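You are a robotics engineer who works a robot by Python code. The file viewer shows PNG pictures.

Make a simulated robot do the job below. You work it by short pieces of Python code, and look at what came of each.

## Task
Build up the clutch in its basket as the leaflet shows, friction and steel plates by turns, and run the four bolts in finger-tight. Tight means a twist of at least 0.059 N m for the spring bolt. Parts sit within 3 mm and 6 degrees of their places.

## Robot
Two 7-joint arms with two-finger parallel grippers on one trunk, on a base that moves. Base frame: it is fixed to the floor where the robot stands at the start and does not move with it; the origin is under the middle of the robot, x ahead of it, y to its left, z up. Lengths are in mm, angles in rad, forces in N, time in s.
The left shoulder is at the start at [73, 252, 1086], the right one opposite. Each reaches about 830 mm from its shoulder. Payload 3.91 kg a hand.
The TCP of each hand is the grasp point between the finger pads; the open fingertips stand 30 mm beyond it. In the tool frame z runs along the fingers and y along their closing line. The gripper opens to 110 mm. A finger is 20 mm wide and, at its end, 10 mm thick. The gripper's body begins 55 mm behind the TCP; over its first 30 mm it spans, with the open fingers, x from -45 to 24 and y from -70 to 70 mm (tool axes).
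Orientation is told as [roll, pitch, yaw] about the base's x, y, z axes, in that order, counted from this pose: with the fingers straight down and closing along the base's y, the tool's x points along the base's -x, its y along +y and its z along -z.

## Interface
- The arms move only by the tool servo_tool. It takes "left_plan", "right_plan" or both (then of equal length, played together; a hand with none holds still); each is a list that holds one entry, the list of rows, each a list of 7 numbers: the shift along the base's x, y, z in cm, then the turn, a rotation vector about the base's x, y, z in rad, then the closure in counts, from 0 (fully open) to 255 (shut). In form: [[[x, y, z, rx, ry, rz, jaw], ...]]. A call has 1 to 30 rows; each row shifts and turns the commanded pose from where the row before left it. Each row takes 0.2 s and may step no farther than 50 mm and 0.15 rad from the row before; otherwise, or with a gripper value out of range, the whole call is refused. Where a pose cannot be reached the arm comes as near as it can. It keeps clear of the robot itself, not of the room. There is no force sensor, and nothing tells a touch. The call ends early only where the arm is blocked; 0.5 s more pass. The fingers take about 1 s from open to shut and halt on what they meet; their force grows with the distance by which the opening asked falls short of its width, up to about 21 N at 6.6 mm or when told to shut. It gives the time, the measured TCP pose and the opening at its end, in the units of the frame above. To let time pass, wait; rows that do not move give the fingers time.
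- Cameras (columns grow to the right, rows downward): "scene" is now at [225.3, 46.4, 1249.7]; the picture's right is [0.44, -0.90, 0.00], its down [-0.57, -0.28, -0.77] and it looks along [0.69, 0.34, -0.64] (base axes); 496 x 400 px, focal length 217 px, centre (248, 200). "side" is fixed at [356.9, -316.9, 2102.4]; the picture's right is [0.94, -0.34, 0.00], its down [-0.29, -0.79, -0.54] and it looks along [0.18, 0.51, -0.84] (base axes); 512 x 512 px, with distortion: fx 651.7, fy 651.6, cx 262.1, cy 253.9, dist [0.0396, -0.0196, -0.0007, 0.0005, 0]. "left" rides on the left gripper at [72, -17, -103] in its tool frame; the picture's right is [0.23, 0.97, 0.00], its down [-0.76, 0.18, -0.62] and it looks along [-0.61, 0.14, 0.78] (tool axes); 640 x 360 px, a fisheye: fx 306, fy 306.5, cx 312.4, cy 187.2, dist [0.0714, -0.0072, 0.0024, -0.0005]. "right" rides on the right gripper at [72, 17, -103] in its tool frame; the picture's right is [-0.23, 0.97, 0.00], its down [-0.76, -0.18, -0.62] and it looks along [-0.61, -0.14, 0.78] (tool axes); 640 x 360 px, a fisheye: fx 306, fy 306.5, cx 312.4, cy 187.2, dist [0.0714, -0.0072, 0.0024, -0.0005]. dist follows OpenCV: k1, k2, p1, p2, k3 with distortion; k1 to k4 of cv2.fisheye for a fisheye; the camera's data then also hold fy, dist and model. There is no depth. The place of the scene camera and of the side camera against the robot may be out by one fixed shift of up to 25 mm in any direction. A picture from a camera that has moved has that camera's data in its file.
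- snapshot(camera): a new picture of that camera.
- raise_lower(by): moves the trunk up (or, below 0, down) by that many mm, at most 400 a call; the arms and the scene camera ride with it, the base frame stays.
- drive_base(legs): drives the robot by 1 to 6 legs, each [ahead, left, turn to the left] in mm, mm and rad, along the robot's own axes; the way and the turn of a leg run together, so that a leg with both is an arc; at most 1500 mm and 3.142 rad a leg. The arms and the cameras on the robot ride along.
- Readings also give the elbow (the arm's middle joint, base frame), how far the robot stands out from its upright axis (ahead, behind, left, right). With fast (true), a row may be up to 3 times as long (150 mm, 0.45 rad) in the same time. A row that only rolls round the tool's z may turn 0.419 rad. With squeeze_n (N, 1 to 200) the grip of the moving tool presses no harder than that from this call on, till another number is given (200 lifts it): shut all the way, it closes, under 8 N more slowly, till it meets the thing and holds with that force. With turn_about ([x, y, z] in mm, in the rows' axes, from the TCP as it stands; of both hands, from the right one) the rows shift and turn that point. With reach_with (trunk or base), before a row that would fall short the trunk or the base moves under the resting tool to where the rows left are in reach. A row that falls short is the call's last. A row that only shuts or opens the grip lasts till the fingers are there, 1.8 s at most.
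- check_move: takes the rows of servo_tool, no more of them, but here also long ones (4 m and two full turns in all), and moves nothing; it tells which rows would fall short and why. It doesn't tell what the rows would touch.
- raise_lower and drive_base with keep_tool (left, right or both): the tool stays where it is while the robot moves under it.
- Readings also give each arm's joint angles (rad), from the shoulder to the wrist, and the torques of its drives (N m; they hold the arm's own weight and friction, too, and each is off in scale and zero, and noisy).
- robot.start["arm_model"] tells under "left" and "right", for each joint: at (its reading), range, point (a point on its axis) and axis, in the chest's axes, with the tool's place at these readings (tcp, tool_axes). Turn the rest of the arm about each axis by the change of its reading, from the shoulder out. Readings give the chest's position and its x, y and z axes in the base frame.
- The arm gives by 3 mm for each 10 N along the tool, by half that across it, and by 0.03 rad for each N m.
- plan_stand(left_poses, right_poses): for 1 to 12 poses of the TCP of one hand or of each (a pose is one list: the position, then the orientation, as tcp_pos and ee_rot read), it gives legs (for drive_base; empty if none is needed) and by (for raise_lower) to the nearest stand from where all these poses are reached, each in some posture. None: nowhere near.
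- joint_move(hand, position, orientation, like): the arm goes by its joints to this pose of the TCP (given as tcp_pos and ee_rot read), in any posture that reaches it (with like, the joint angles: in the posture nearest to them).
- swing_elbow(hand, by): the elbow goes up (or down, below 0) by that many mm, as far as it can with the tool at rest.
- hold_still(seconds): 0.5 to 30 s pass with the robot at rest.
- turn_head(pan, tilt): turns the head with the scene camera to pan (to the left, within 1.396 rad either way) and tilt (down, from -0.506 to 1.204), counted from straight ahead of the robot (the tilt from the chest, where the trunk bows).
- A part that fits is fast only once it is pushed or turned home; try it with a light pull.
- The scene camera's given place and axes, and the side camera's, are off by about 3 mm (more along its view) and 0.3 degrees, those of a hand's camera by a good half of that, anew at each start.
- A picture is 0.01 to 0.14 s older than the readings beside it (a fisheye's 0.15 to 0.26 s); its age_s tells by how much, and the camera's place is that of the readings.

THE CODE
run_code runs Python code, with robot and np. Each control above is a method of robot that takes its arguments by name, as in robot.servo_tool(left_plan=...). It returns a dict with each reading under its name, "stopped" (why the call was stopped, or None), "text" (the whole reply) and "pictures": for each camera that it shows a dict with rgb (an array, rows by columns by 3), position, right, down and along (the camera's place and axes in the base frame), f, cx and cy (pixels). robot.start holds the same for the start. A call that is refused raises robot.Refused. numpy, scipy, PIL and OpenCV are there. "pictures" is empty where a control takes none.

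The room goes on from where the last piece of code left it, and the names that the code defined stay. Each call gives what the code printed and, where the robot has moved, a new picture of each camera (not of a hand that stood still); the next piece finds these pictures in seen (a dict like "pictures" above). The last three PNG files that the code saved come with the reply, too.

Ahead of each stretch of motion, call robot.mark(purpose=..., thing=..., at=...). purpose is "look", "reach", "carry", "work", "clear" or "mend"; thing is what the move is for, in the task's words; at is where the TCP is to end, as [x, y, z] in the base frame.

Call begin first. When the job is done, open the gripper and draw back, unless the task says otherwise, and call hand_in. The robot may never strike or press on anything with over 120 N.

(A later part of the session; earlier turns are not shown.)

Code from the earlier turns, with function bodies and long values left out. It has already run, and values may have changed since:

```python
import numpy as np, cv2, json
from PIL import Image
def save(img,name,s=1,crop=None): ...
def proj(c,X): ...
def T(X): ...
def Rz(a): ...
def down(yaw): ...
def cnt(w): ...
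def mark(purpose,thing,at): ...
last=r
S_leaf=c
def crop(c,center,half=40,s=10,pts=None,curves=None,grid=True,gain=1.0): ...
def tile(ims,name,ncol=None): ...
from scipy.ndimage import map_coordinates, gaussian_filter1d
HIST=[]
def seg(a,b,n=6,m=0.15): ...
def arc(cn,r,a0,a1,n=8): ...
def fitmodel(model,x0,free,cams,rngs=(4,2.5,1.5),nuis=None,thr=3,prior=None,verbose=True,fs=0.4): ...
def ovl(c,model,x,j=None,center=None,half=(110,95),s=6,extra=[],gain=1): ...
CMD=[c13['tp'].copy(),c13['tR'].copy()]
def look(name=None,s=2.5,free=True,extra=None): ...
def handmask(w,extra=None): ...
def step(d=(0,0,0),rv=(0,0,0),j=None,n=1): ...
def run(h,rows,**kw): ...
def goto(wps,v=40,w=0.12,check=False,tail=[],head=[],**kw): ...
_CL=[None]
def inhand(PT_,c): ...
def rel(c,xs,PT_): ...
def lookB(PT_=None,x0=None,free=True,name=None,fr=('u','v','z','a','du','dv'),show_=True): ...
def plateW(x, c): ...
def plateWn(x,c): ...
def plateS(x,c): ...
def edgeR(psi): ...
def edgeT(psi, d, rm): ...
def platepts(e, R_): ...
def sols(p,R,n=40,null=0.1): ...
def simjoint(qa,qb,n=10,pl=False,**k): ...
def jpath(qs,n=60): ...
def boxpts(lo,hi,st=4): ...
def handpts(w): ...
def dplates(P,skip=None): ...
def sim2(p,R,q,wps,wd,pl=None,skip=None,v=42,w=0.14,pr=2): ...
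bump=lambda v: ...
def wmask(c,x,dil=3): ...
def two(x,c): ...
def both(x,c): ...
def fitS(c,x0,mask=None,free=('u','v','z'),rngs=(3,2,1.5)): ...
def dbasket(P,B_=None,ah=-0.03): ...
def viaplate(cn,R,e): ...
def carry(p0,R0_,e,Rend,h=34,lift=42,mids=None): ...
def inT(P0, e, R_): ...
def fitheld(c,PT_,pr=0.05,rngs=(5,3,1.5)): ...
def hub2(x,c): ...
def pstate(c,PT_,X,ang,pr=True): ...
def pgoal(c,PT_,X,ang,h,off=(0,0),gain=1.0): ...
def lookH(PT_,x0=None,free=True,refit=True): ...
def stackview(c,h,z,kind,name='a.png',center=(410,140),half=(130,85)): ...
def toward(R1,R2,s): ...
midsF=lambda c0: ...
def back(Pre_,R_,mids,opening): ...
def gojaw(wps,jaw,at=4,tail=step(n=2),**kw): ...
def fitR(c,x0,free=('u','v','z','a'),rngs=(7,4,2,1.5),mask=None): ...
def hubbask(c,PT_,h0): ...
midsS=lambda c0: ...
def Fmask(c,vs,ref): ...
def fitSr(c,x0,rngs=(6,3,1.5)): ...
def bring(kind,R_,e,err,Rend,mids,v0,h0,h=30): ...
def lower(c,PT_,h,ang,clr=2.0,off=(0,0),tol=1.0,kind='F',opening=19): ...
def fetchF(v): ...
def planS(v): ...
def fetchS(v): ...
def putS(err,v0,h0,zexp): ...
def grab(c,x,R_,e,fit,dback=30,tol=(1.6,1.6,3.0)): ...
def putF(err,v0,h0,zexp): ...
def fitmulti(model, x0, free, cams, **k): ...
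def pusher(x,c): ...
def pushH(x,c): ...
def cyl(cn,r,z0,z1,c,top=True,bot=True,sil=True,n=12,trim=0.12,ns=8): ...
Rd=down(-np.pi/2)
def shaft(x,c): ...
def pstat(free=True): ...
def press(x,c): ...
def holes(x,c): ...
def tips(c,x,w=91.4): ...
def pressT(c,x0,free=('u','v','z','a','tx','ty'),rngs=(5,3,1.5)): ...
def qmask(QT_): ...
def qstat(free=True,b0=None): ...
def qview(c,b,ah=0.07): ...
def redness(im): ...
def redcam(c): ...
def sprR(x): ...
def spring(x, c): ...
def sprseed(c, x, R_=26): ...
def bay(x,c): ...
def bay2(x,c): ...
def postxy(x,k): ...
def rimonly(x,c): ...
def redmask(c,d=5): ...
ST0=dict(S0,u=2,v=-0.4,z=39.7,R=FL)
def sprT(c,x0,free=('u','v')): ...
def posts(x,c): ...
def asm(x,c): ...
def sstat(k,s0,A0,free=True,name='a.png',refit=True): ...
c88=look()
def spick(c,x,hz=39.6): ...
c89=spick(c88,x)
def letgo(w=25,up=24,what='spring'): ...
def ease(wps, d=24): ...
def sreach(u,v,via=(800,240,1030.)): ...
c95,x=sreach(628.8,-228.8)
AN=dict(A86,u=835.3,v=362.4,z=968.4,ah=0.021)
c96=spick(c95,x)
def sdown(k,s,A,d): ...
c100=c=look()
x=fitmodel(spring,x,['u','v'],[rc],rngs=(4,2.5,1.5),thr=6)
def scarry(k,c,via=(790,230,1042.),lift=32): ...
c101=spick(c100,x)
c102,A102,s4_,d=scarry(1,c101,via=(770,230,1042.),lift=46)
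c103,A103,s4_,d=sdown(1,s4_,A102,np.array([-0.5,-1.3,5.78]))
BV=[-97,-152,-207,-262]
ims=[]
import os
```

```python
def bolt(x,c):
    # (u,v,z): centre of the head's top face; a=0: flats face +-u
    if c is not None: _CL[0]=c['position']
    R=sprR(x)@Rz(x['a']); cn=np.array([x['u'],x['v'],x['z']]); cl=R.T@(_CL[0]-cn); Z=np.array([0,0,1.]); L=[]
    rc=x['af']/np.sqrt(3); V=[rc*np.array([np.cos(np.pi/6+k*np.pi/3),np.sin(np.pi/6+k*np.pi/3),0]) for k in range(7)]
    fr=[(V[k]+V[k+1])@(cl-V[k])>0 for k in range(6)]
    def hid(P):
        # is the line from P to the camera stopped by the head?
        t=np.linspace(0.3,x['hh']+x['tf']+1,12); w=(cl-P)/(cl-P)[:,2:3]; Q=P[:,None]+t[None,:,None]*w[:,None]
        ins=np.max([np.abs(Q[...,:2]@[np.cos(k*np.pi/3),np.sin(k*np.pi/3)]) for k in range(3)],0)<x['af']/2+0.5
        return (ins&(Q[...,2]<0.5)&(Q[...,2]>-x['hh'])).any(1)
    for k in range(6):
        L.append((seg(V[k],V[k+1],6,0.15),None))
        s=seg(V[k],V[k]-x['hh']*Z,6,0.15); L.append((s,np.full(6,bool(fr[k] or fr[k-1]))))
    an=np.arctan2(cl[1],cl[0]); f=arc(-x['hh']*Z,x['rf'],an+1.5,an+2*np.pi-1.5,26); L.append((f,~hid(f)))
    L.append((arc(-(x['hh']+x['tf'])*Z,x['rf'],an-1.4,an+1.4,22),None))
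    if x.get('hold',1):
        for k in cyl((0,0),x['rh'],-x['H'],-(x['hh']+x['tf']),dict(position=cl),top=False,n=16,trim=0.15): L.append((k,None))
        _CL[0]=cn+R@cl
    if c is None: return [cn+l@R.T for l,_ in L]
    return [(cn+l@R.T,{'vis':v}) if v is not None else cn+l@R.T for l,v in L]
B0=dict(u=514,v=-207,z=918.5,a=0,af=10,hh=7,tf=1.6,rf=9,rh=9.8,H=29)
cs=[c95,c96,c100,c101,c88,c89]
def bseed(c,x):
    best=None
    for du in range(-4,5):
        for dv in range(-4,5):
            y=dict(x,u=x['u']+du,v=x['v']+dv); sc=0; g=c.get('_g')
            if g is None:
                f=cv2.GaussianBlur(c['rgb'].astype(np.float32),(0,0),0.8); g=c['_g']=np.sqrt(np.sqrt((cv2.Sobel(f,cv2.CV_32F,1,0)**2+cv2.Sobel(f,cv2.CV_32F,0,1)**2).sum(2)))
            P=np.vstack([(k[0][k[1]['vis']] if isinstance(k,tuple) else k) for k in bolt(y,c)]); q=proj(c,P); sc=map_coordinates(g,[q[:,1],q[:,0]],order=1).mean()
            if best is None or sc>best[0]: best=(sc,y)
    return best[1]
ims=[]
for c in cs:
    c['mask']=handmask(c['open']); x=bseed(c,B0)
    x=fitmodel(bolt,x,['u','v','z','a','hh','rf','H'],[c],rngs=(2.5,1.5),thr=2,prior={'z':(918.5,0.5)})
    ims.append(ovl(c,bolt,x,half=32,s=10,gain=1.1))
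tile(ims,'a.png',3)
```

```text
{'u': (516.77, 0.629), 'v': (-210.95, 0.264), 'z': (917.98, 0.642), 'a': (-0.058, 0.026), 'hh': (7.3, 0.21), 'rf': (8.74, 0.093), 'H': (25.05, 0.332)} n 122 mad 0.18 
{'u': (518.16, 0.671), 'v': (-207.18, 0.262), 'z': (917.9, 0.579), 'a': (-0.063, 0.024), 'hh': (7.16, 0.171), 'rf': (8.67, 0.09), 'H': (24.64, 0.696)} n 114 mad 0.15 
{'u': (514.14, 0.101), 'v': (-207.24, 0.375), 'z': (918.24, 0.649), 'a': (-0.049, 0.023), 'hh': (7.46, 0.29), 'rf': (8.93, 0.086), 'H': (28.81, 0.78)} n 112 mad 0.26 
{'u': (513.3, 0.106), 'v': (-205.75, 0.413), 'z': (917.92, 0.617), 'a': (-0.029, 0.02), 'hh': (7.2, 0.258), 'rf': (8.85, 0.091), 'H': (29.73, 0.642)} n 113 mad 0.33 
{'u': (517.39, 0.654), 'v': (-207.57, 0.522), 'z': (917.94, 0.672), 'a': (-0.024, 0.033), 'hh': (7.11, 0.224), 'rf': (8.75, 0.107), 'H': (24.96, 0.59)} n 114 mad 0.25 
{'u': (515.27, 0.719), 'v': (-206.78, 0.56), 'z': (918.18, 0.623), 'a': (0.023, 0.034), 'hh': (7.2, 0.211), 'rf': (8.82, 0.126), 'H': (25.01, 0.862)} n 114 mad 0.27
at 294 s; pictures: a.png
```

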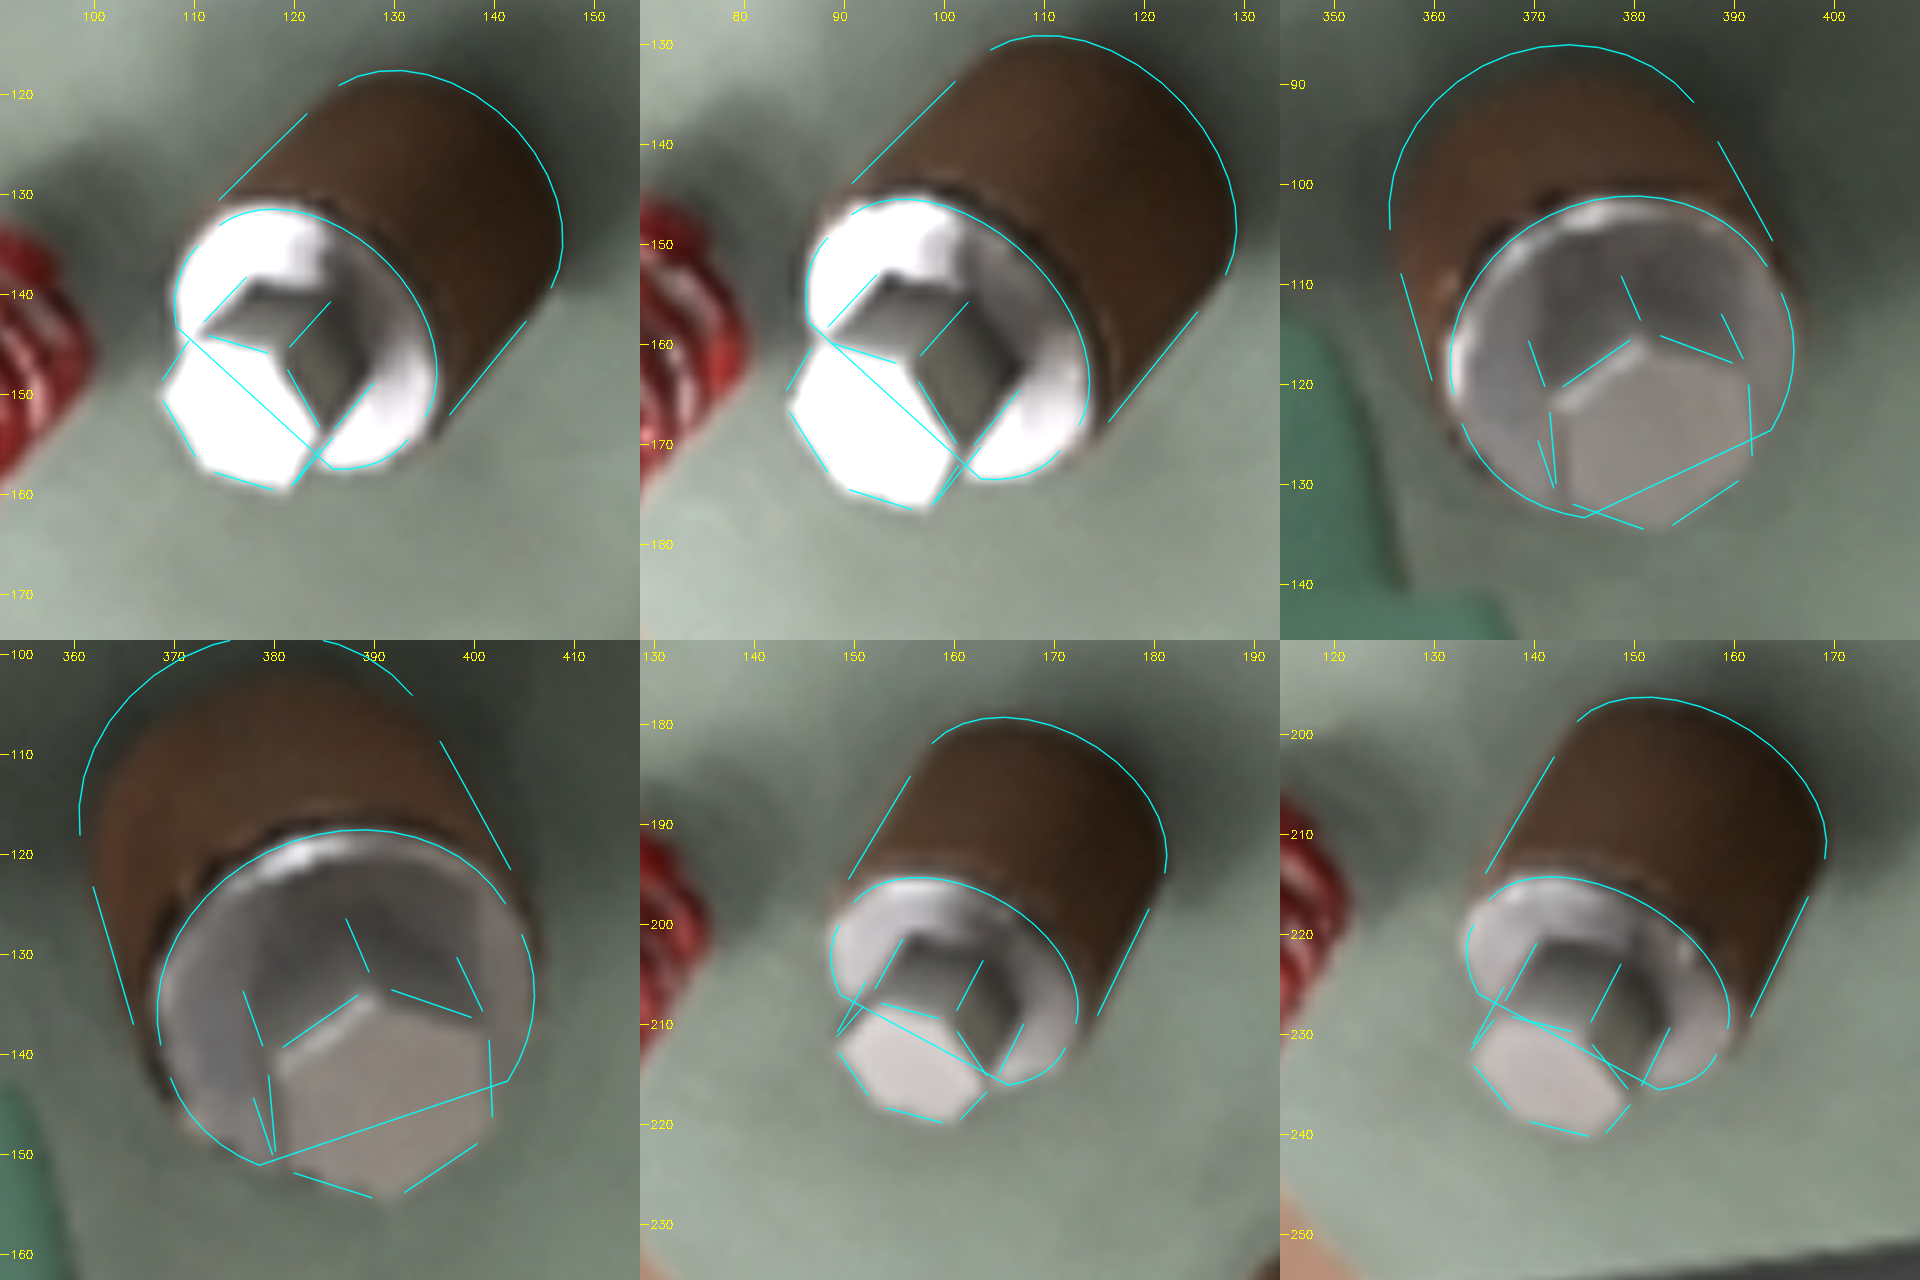

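```python
B1=dict(B0,z=914.9,H=25.5,hh=7.2,rf=9,rh=10,tf=1.6)
xs=[]
for c in cs:
    x=fitmodel(bolt,bseed(c,B1),['u','v'],[c],rngs=(2.5,1.5),thr=2); xs.append(x)
# shift each camera so that the bolt is at one place, then fit shape
cs2=[]
for c,x in zip(cs,xs):
    c2=dict(c); c2['position']=c['position']+[514-x['u'],-207-x['v'],0]; cs2.append(c2)
def boltm(x,c): return bolt(dict(x,H=x['z']-889.4),c)
B2=fitmulti(boltm,B1,['u','v','z','a','af','hh','rf','rh','tf'],cs2,rngs=(2,1.5),thr=2,nuis=0.8)
tile([ovl(c,boltm,B2,j=j,half=32,s=10,gain=1.1) for j,c in enumerate(cs2)],'a.png',3)
im=S_leaf['rgb']; print(im.shape); save(im,'b.png',3)
```

```text
{'u': (513.9, 0.083), 'v': (-212.17, 0.06)} n 123 mad 0.19 
{'u': (514.76, 0.078), 'v': (-208.52, 0.056)} n 124 mad 0.23 
{'u': (514.63, 0.059), 'v': (-208.95, 0.077)} n 113 mad 0.39 
{'u': (513.75, 0.05), 'v': (-207.66, 0.065)} n 119 mad 0.35 
{'u': (514.49, 0.092), 'v': (-209.87, 0.081)} n 123 mad 0.2 
{'u': (511.75, 0.1), 'v': (-209.5, 0.084)} n 127 mad 0.28 
{'u': (513.91, 0.412), 'v': (-206.97, 0.402), 'z': (915.03, 0.127), 'a': (-0.042, 0.011), 'af': (9.73, 0.063), 'hh': (8.09, 0.165), 'rf': (9.22, 0.064), 'rh': (10.04, 0.053), 'tf': (0.707, 0.239)} n 738 mad 0.18 [[0.1, 0.0, 0.1], [0.2, 0.1, 0.2], [-0.0, -0.1, -0.3], [-0.1, 0.0, 0.0], [0.2, 0.2, 0.3], [-0.4, -0.3, -0.4]]
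(400, 496, 3)
at 294 s; pictures: a.png, b.png
```

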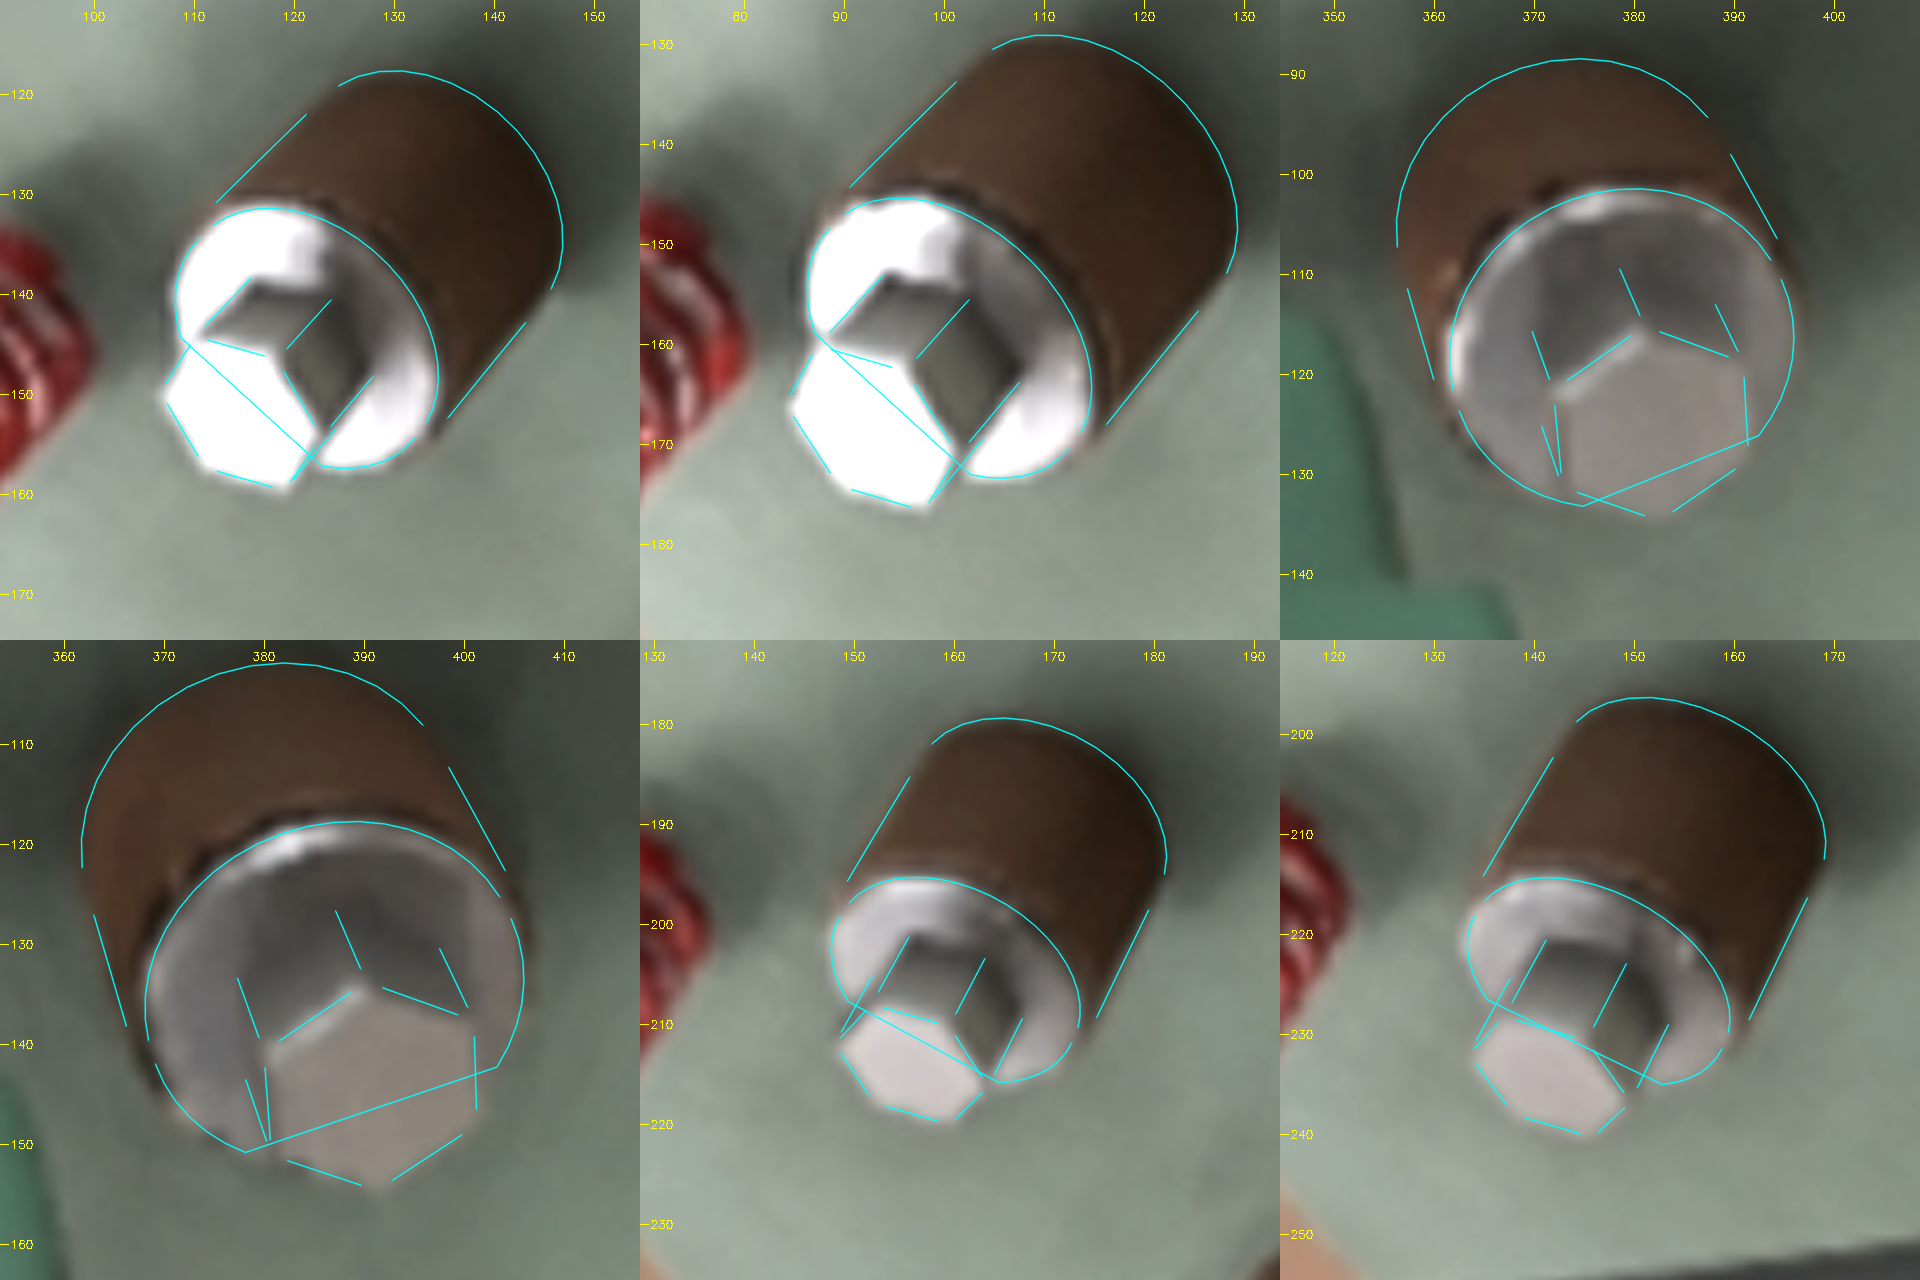

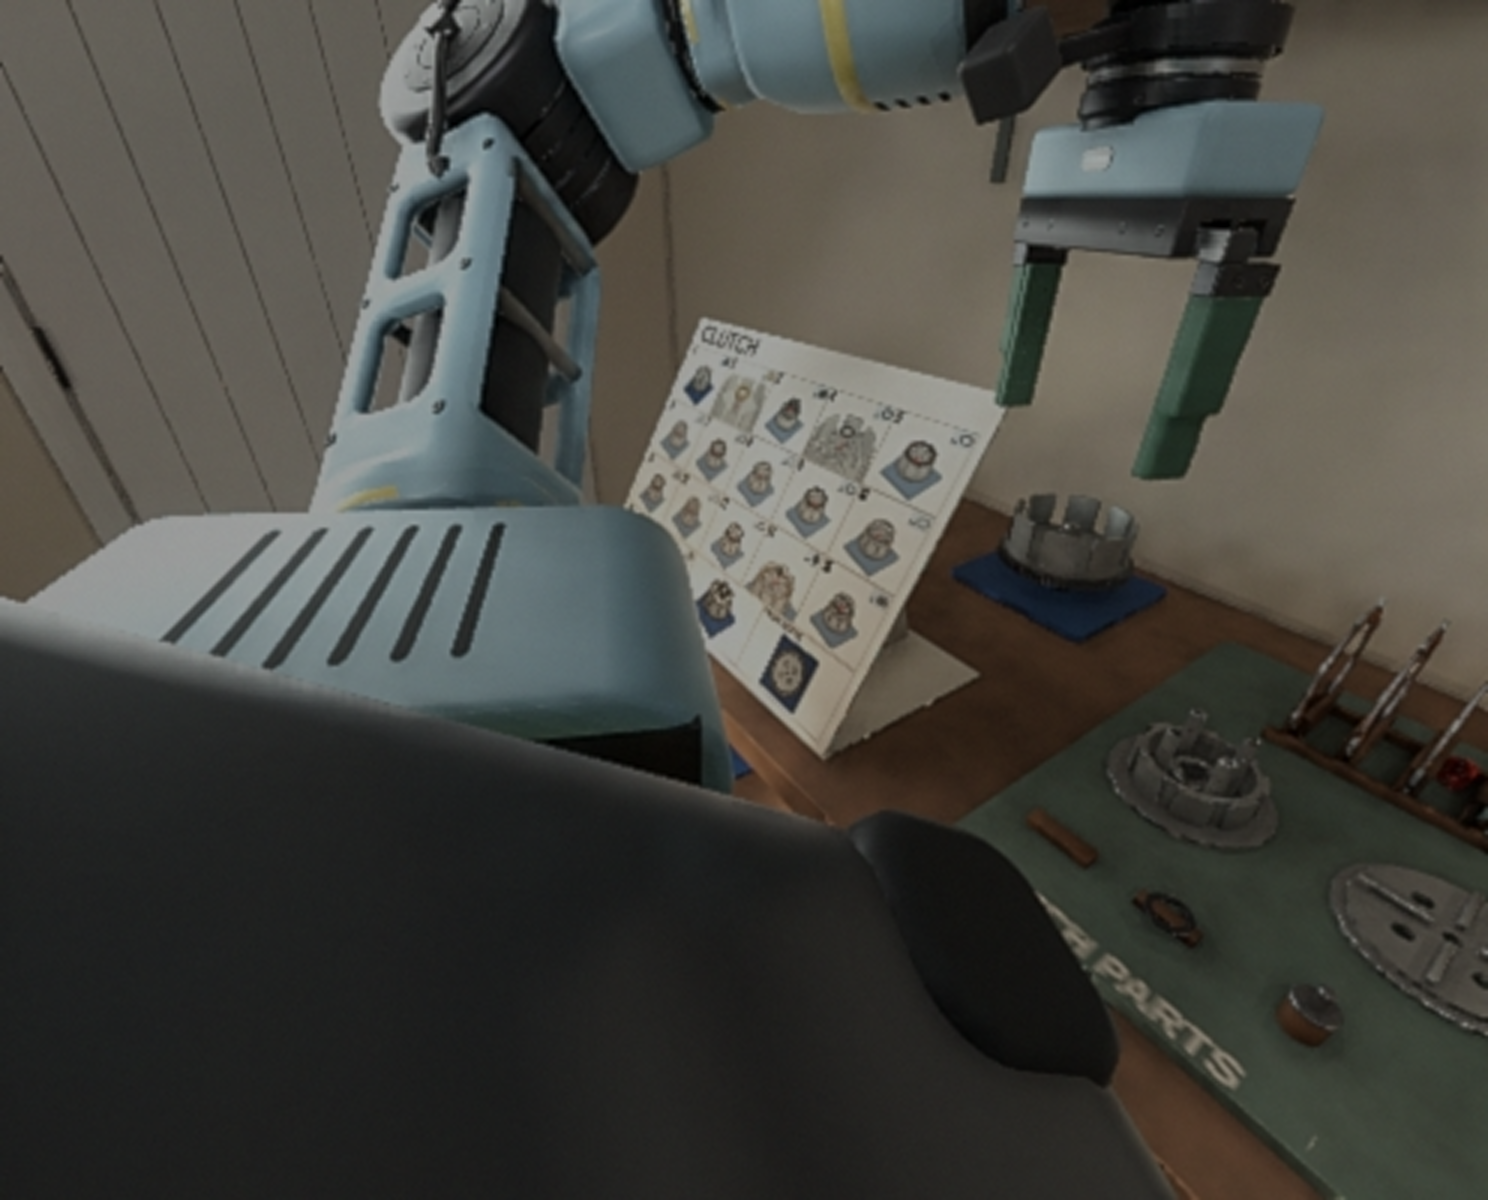

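```python
B3=dict(B2,H=25.6); B3.pop('_d')
for c in (c88,c89):
    fitmodel(bolt,bseed(c,dict(B3,u=514,v=-99.3)),['u','v','a'],[c],rngs=(2.5,1.5),thr=2)
letgo(w=22)
c104=look(); save(c104['rgb'][20:220,220:440],'a.png',6)
def breach(v,via=(790,240,1034.),R0=None,u=514.2):
    wps=ease([(np.array(via,float),R0 if R0 is not None else Rd,None,42),(np.array([u+0.4,v,952.]),Rd,None,42)])
    sim2(CMD[0],CMD[1],last['right_joint angles'],wps,22,pr=0)
    mark('reach','spring bolt',(u,v,939))
    goto(wps,tail=step(n=2),w=0.14)
    return bsee(u,v)
def bsee(u,v,free=True):
    c=look(free=free); x=fitmodel(bolt,bseed(c,dict(B3,u=u,v=v,a=0)),['u','v','a'],[c],rngs=(2.5,1.5),thr=2)
    x2=fitmodel(bolt,x,['u','v','z'],[c],rngs=(1.5,),thr=2)
    Image.fromarray(ovl(c,bolt,x,half=60,s=8,gain=1.2)).save('b.png'); return c,x
c105,xb=breach(-99.3)
```

```text
{'u': (514.88, 0.077), 'v': (-100.55, 0.049), 'a': (-0.033, 0.027)} n 120 mad 0.17 
{'u': (512.18, 0.083), 'v': (-98.84, 0.047), 'a': (-0.027, 0.022)} n 122 mad 0.23 
right t 295.1 T [ 816.7  378.9 1032.9] rpy [0.003, 0.004, -1.573] open 22.4 q [ 1.73  0.68 -1.52  1.13 -1.61  1.56 -0.59] elb [ 617.  140. 1227.] stop None {}
look 139 tcp [ 817.33  378.52 1033.33] [0.004, 0.0029, -1.5706] meas-cmd [-0.29 -2.38  1.28] [0.0023, -0.0033, -0.0002]
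  min {'rack': 96, 'walls': 58, 'bask': 17, 'leaf': 100, 'table': 33, 'wall': 60} rows 16
right t 298.8 T [513.3 -98.7 952.3] rpy [-0.001, -0.001, -1.574] open 22.4 q [ 1.52  2.3  -1.83  2.14 -1.67  1.09 -1.2 ] elb [ 253. -167. 1284.] stop None {}
look 140 tcp [514.97 -98.7  951.78] [-0.0018, -0.0048, -1.5711] meas-cmd [ 0.37  0.6  -0.22] [-0.0048, 0.0018, -0.0003]
{'u': (512.61, 0.067), 'v': (-99.91, 0.071), 'a': (-0.092, 0.028)} n 114 mad 0.31 
{'u': (512.84, 0.119), 'v': (-99.06, 0.356), 'z': (916.84, 0.747)} n 113 mad 0.32
at 299 s; pictures: scene, right, side, a.png, b.png
```

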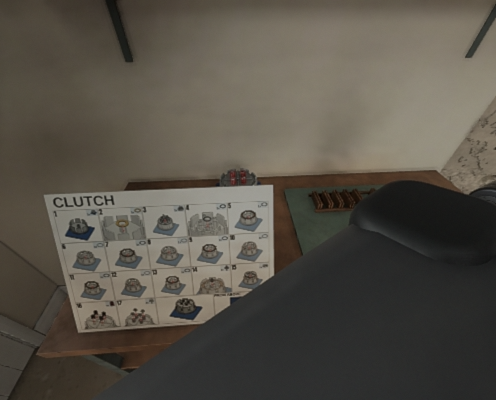

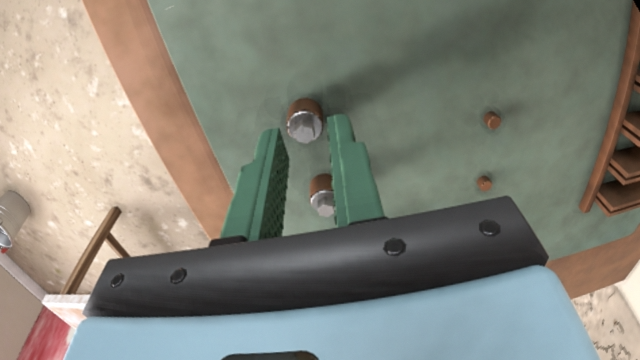

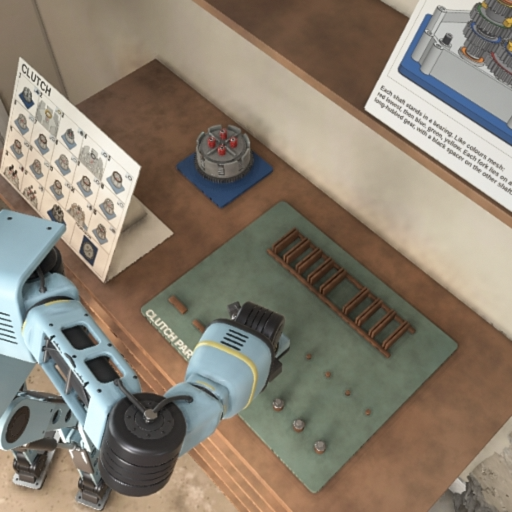

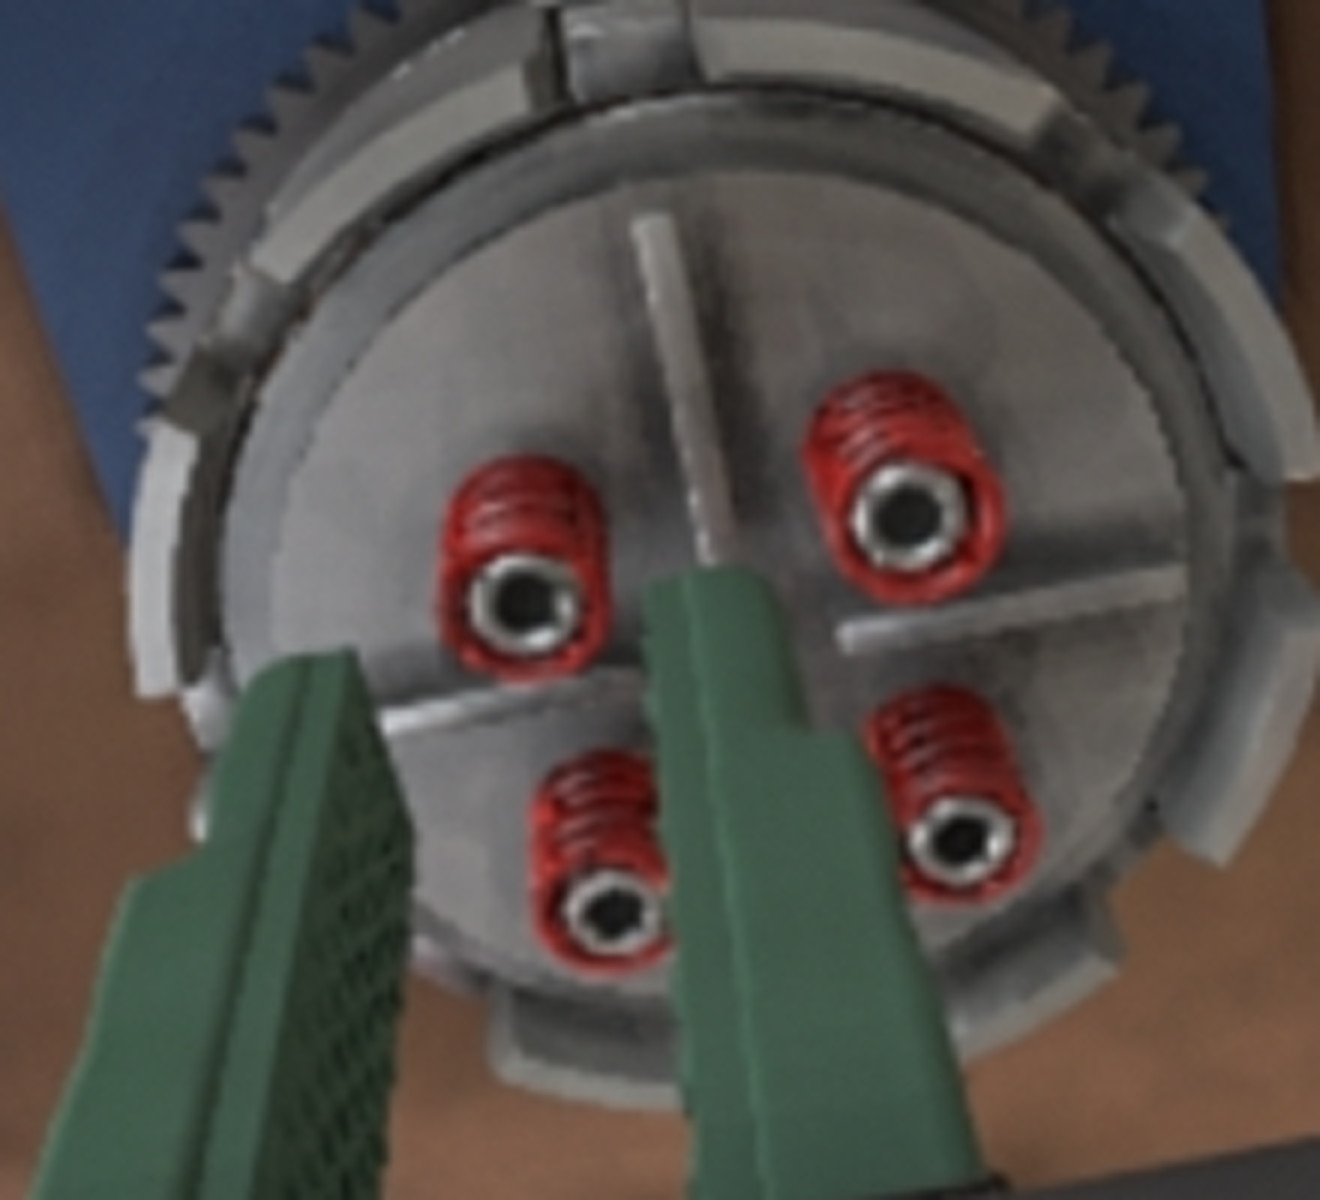

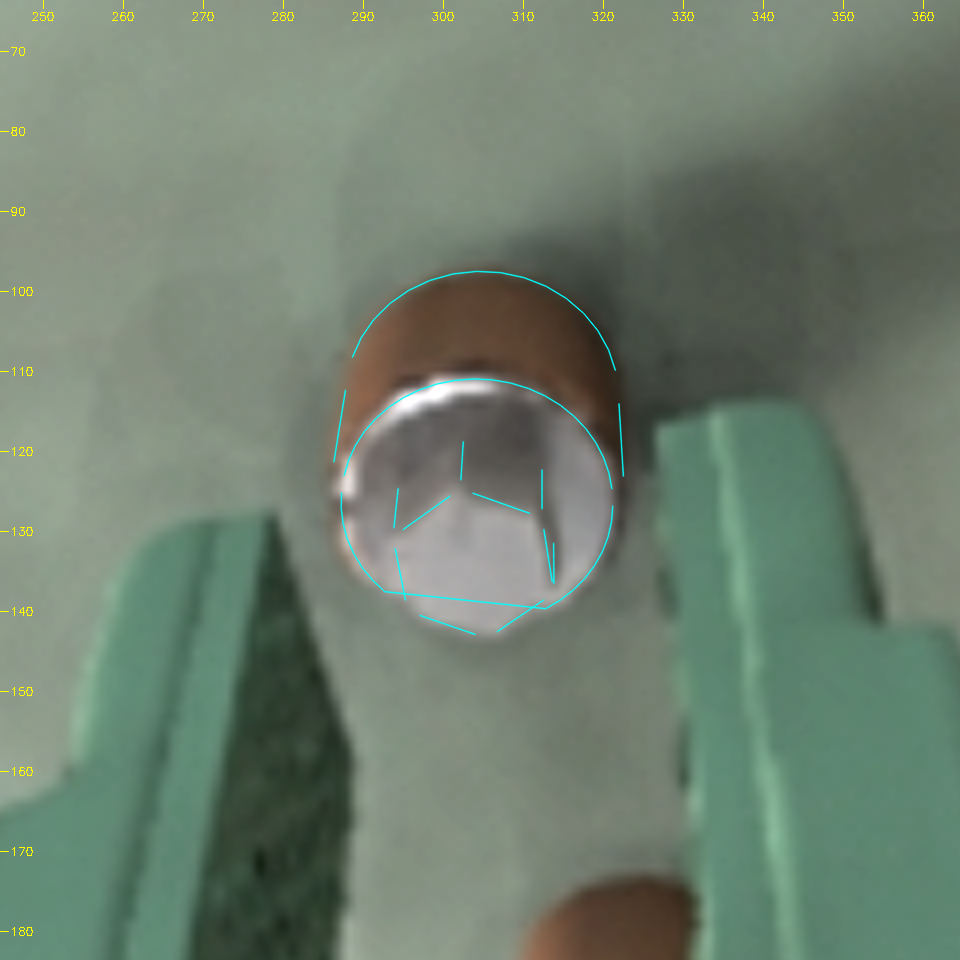

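```python
PRES=[True]*4
def matm(x,c):
    R=Rz(x['am']); o=np.array([x['u'],x['v'],x['z']]); L=[]
    for k in range(4):
        p=o+R@np.array([0,-x['sb']*k,0])
        if PRES[k]: L+=bolt(dict(B3,u=p[0],v=p[1],z=p[2]+25.6,a=x['am']-0.03),c)
        else: L+=cyl(p,10.04,p[2],p[2]+16.3,c,top=True,n=14)
    for k in range(4):
        p=o+R@np.array([x['pu'],x['pv']-x['sp']*k,0]); L+=cyl(p,x['pr'],p[2],p[2]+x['ph'],c,top='far',n=8,ns=3,trim=0.25)
    return L
M0=dict(u=513.5,v=-99.5,z=889.4,am=0,sb=55,pu=115,pv=-25.3,sp=52,pr=4.5,ph=8)
cs=[c105,c100,c101]; cs2=[]; ims=[]
for c,(k,) in zip(cs,((0,),(2,),(2,))):
    c['mask']=np.maximum(handmask(c['open']),redmask(c,3)*(np.arange(640)[None,:]<335)*(np.arange(640)[None,:]>280)*(k==2)).astype(np.uint8)
    x=fitmodel(bolt,bseed(c,dict(B3,u=514,v=-99.3-55*k)),['u','v'],[c],rngs=(2.5,1.5),thr=2)
    c2=dict(c); c2['position']=c['position']+[513.5-x['u'],-99.5-55*k-x['v'],0]; cs2.append(c2)
M1=fitmulti(matm,M0,['am','sb','pu','pv','sp','pr','ph','z'],cs2,rngs=(3,2,1.5),thr=2,nuis=1.0)
tile([ovl(c,matm,M1,j=j,center=(420,110),half=(160,110),s=4) for j,c in enumerate(cs2[:2])],'a.png',1)
```

```text
{'u': (512.65, 0.064), 'v': (-99.92, 0.069)} n 113 mad 0.33 
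{'u': (514.55, 0.056), 'v': (-209.07, 0.073)} n 117 mad 0.32 
{'u': (513.74, 0.048), 'v': (-207.74, 0.063)} n 116 mad 0.27 
{'am': (0.001, 0.001), 'sb': (54.63, 0.114), 'pu': (114.53, 0.265), 'pv': (-25.23, 0.168), 'sp': (51.69, 0.14), 'pr': (4.72, 0.067), 'ph': (6.68, 0.205), 'z': (890.47, 0.642)} n 863 mad 0.26 [[-0.2, -0.9, -0.7], [0.1, 0.3, 0.2], [0.4, 0.3, 0.5]]
at 299 s; pictures: a.png
```

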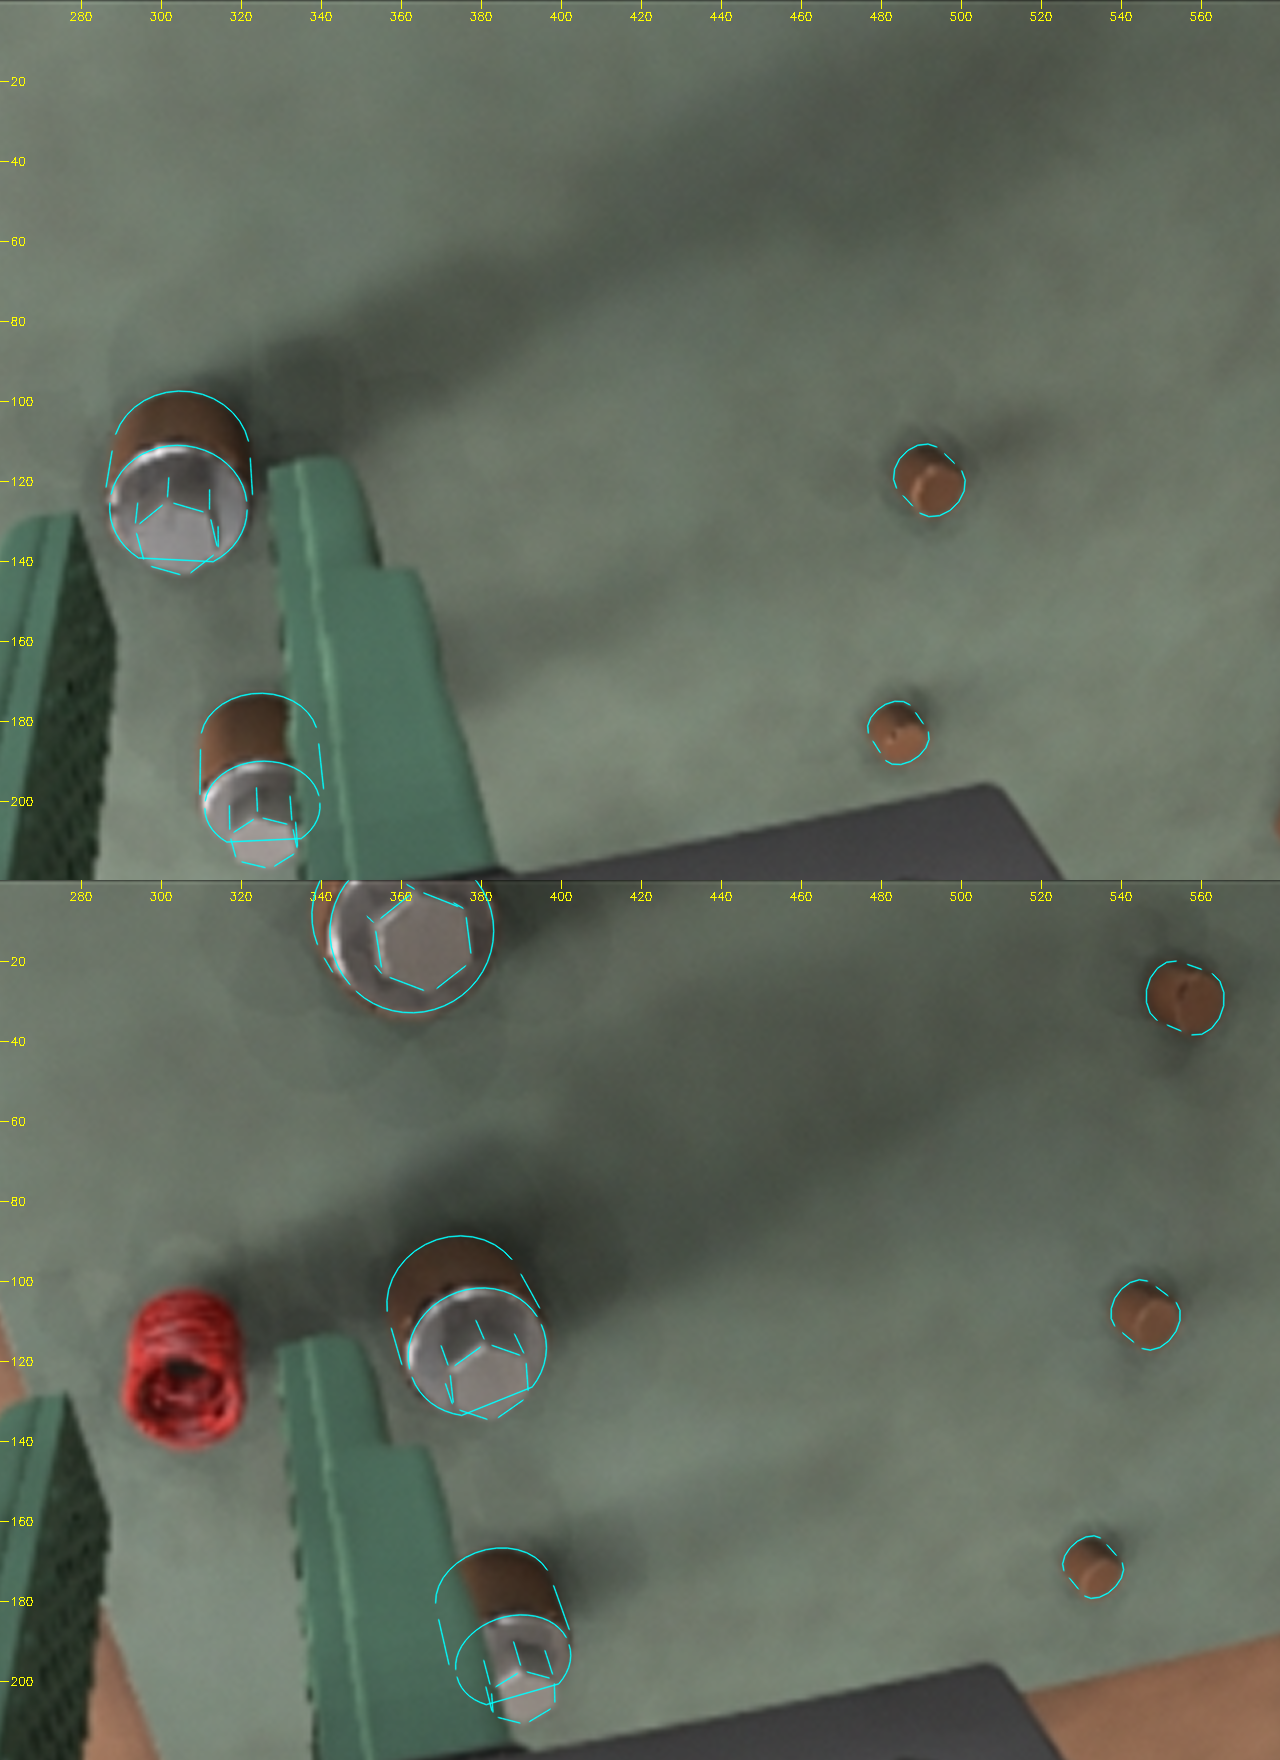

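```python
M1=fitmulti(matm,dict(M1,sb=55,sp=52),['am','pu','pv','pr','ph','z'],cs2,rngs=(2,1.5),thr=2,nuis=1.0); M1.pop('_d')
def bloc(c,k,x0):
    m=dict(M1,u=x0['u'],v=x0['v']+55*k,z=x0['z']-25.6)
    m=fitmodel(matm,m,['u','v','z'],[c],rngs=(3,2,1.5),thr=2)
    x=fitmodel(bolt,dict(x0,u=m['u'],v=m['v']-55*k,z=m['z']+25.6),['u','v','a'],[c],rngs=(2,1.5),thr=2)
    t=c['tR'].T@(np.array([x[k_] for k_ in 'uvz'])-c['tp']); print('head top in tool',t.round(2)); return x,t
xb,t=bloc(c105,0,xb)
Rb=down(-np.pi/2-0.04)
dlt=np.array([xb['u']+0.4,xb['v'],xb['z']+24.0])-c105['tp']; print(dlt)
goto([(CMD[0]+dlt*[0.85,0.85,1],Rb,None,7)],tail=step(n=2))
c106=look(); xb,t=bloc(c106,0,xb)
Image.fromarray(ovl(c106,bolt,xb,half=50,s=9,gain=1.2)).save('b.png')
```

```text
{'am': (0.001, 0.001), 'pu': (115.15, 0.15), 'pv': (-25.47, 0.123), 'pr': (4.76, 0.064), 'ph': (6.72, 0.197), 'z': (889.7, 0.601)} n 860 mad 0.26 [[-0.1, -0.5, -0.7], [0.1, 0.2, 0.3], [0.3, 0.2, 0.4]]
{'u': (512.67, 0.046), 'v': (-99.44, 0.096), 'z': (890.49, 0.148)} n 233 mad 0.26 
{'u': (512.72, 0.064), 'v': (-99.41, 0.068), 'a': (-0.103, 0.027)} n 116 mad 0.31 
head top in tool [-0.54 -2.18 35.7 ]
[ -1.85  -0.71 -11.69]
right t 299.7 T [511.2 -98.8 940.5] rpy [-0.004, -0.003, -1.613] open 22.4 q [ 1.52  2.29 -1.87  2.13 -1.69  1.06 -1.15] elb [ 254. -167. 1283.] stop None {}
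look 141 tcp [513.14 -99.27 939.89] [-0.0031, -0.0047, -1.6123] meas-cmd [ 0.02  0.48 -0.36] [-0.0046, 0.0032, -0.0015]
{'u': (513.84, 0.046), 'v': (-99.19, 0.091), 'z': (889.39, 0.147)} n 188 mad 0.22 
{'u': (513.85, 0.066), 'v': (-99.18, 0.063), 'a': (-0.089, 0.024)} n 103 mad 0.27 
head top in tool [ 0.24  0.78 24.89]
at 300 s; pictures: scene, right, side, b.png
```

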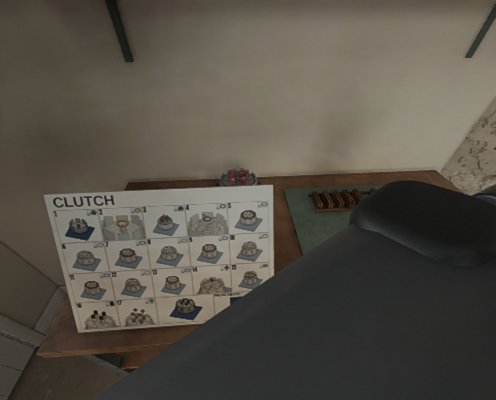

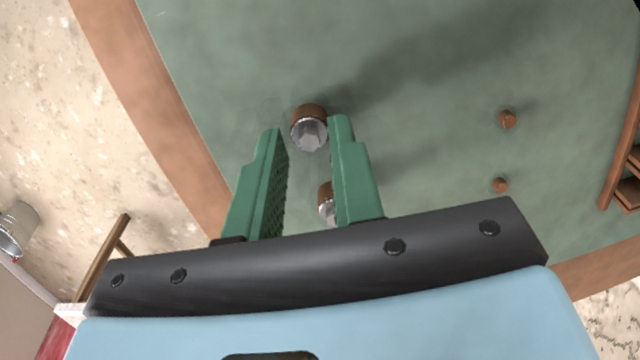

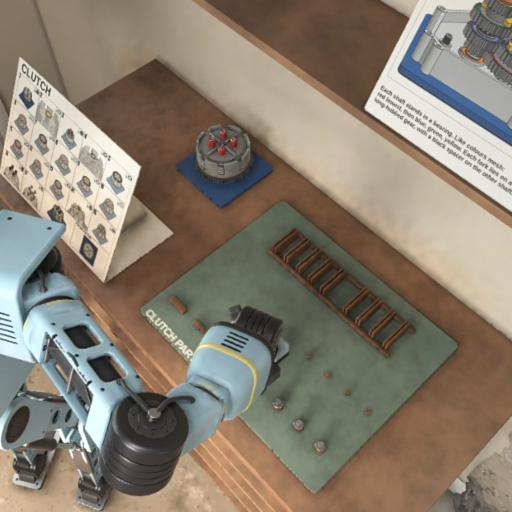

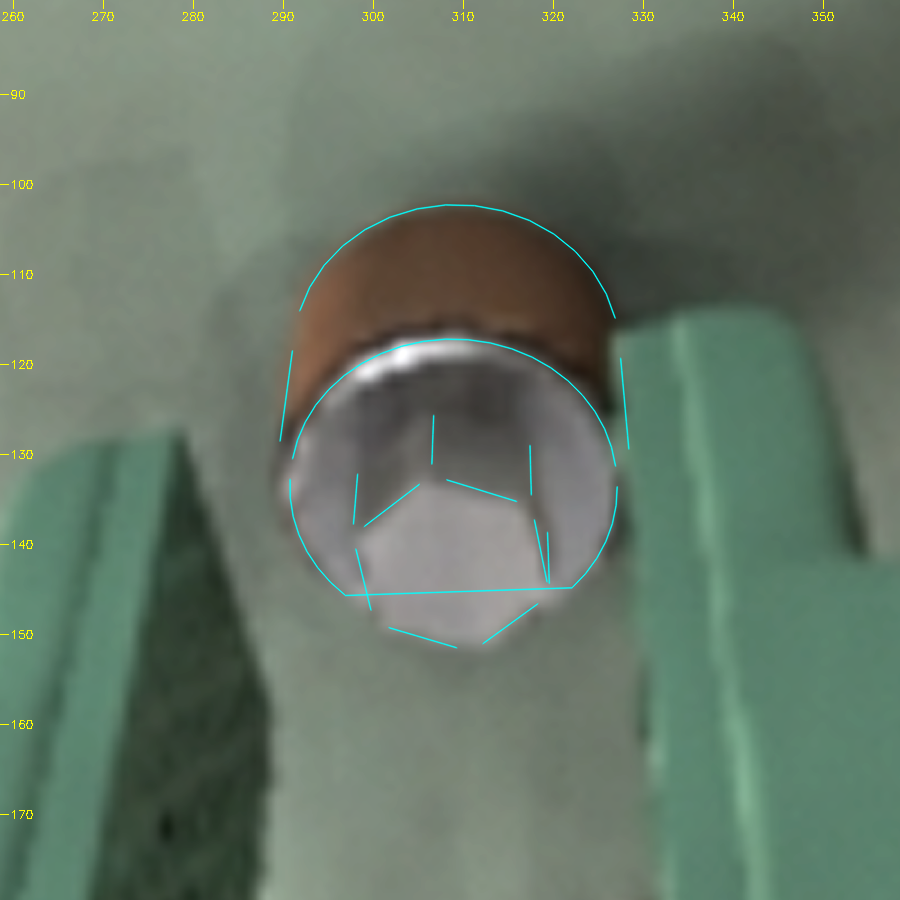

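```python
run('right',step((1.0,0.1,-0.9),j=cnt(22))+step(j=255))
c107=look(free=False); xb,t=bloc(c107,0,xb)
Image.fromarray(ovl(c107,bolt,xb,half=50,s=9,gain=1.2)).save('b.png')
print(last['right_opening'],last['right_joint torques'])
if 8<last['right_opening']<11:
    mark('carry','spring bolt',postxy(AN,2)+[0,0,42])
    goto([(CMD[0]+[0,0,8],None,None,8),(CMD[0]+[0,0,30],None,None,22)],tail=step(n=2))
    c108=look(); Image.fromarray(crop(c108,(307,125),50,9,gain=1.3)).save('a.png')
```

```text
right t 300.4 T [511.  -99.8 940. ] rpy [-0.004, -0.003, -1.613] open 9.2 q [ 1.52  2.29 -1.87  2.13 -1.69  1.06 -1.15] elb [ 257. -171. 1284.] stop None {}
look 142 tcp [513.69 -99.52 938.61] [-0.0035, -0.0036, -1.6126] meas-cmd [-0.44  0.02 -0.65] [-0.0025, 0.003, -0.0015]
{'u': (513.4, 0.117), 'v': (-99.33, 0.144), 'z': (889.0, 0.231)} n 69 mad 0.18 
{'u': (513.53, 0.151), 'v': (-99.3, 0.093), 'a': (-0.122, 0.042)} n 31 mad 0.15 
head top in tool [ 0.29 -0.09 24.02]
9.2 [-3.68, 3.23, 7.47, 0.56, 0.05, -0.1, 0.07]
right t 301.4 T [ 514.3 -101.3  971. ] rpy [-0.004, -0.003, -1.613] open 9.1 q [ 1.51  2.33 -1.77  2.15 -1.63  1.14 -1.18] elb [ 242. -165. 1290.] stop None {}
look 143 tcp [ 515.27 -100.81  968.9 ] [-0.0025, -0.0036, -1.6116] meas-cmd [ 1.14 -1.28 -0.36] [-0.0026, 0.002, -0.0005]
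at 301 s; pictures: scene, right, side, b.png, a.png
```

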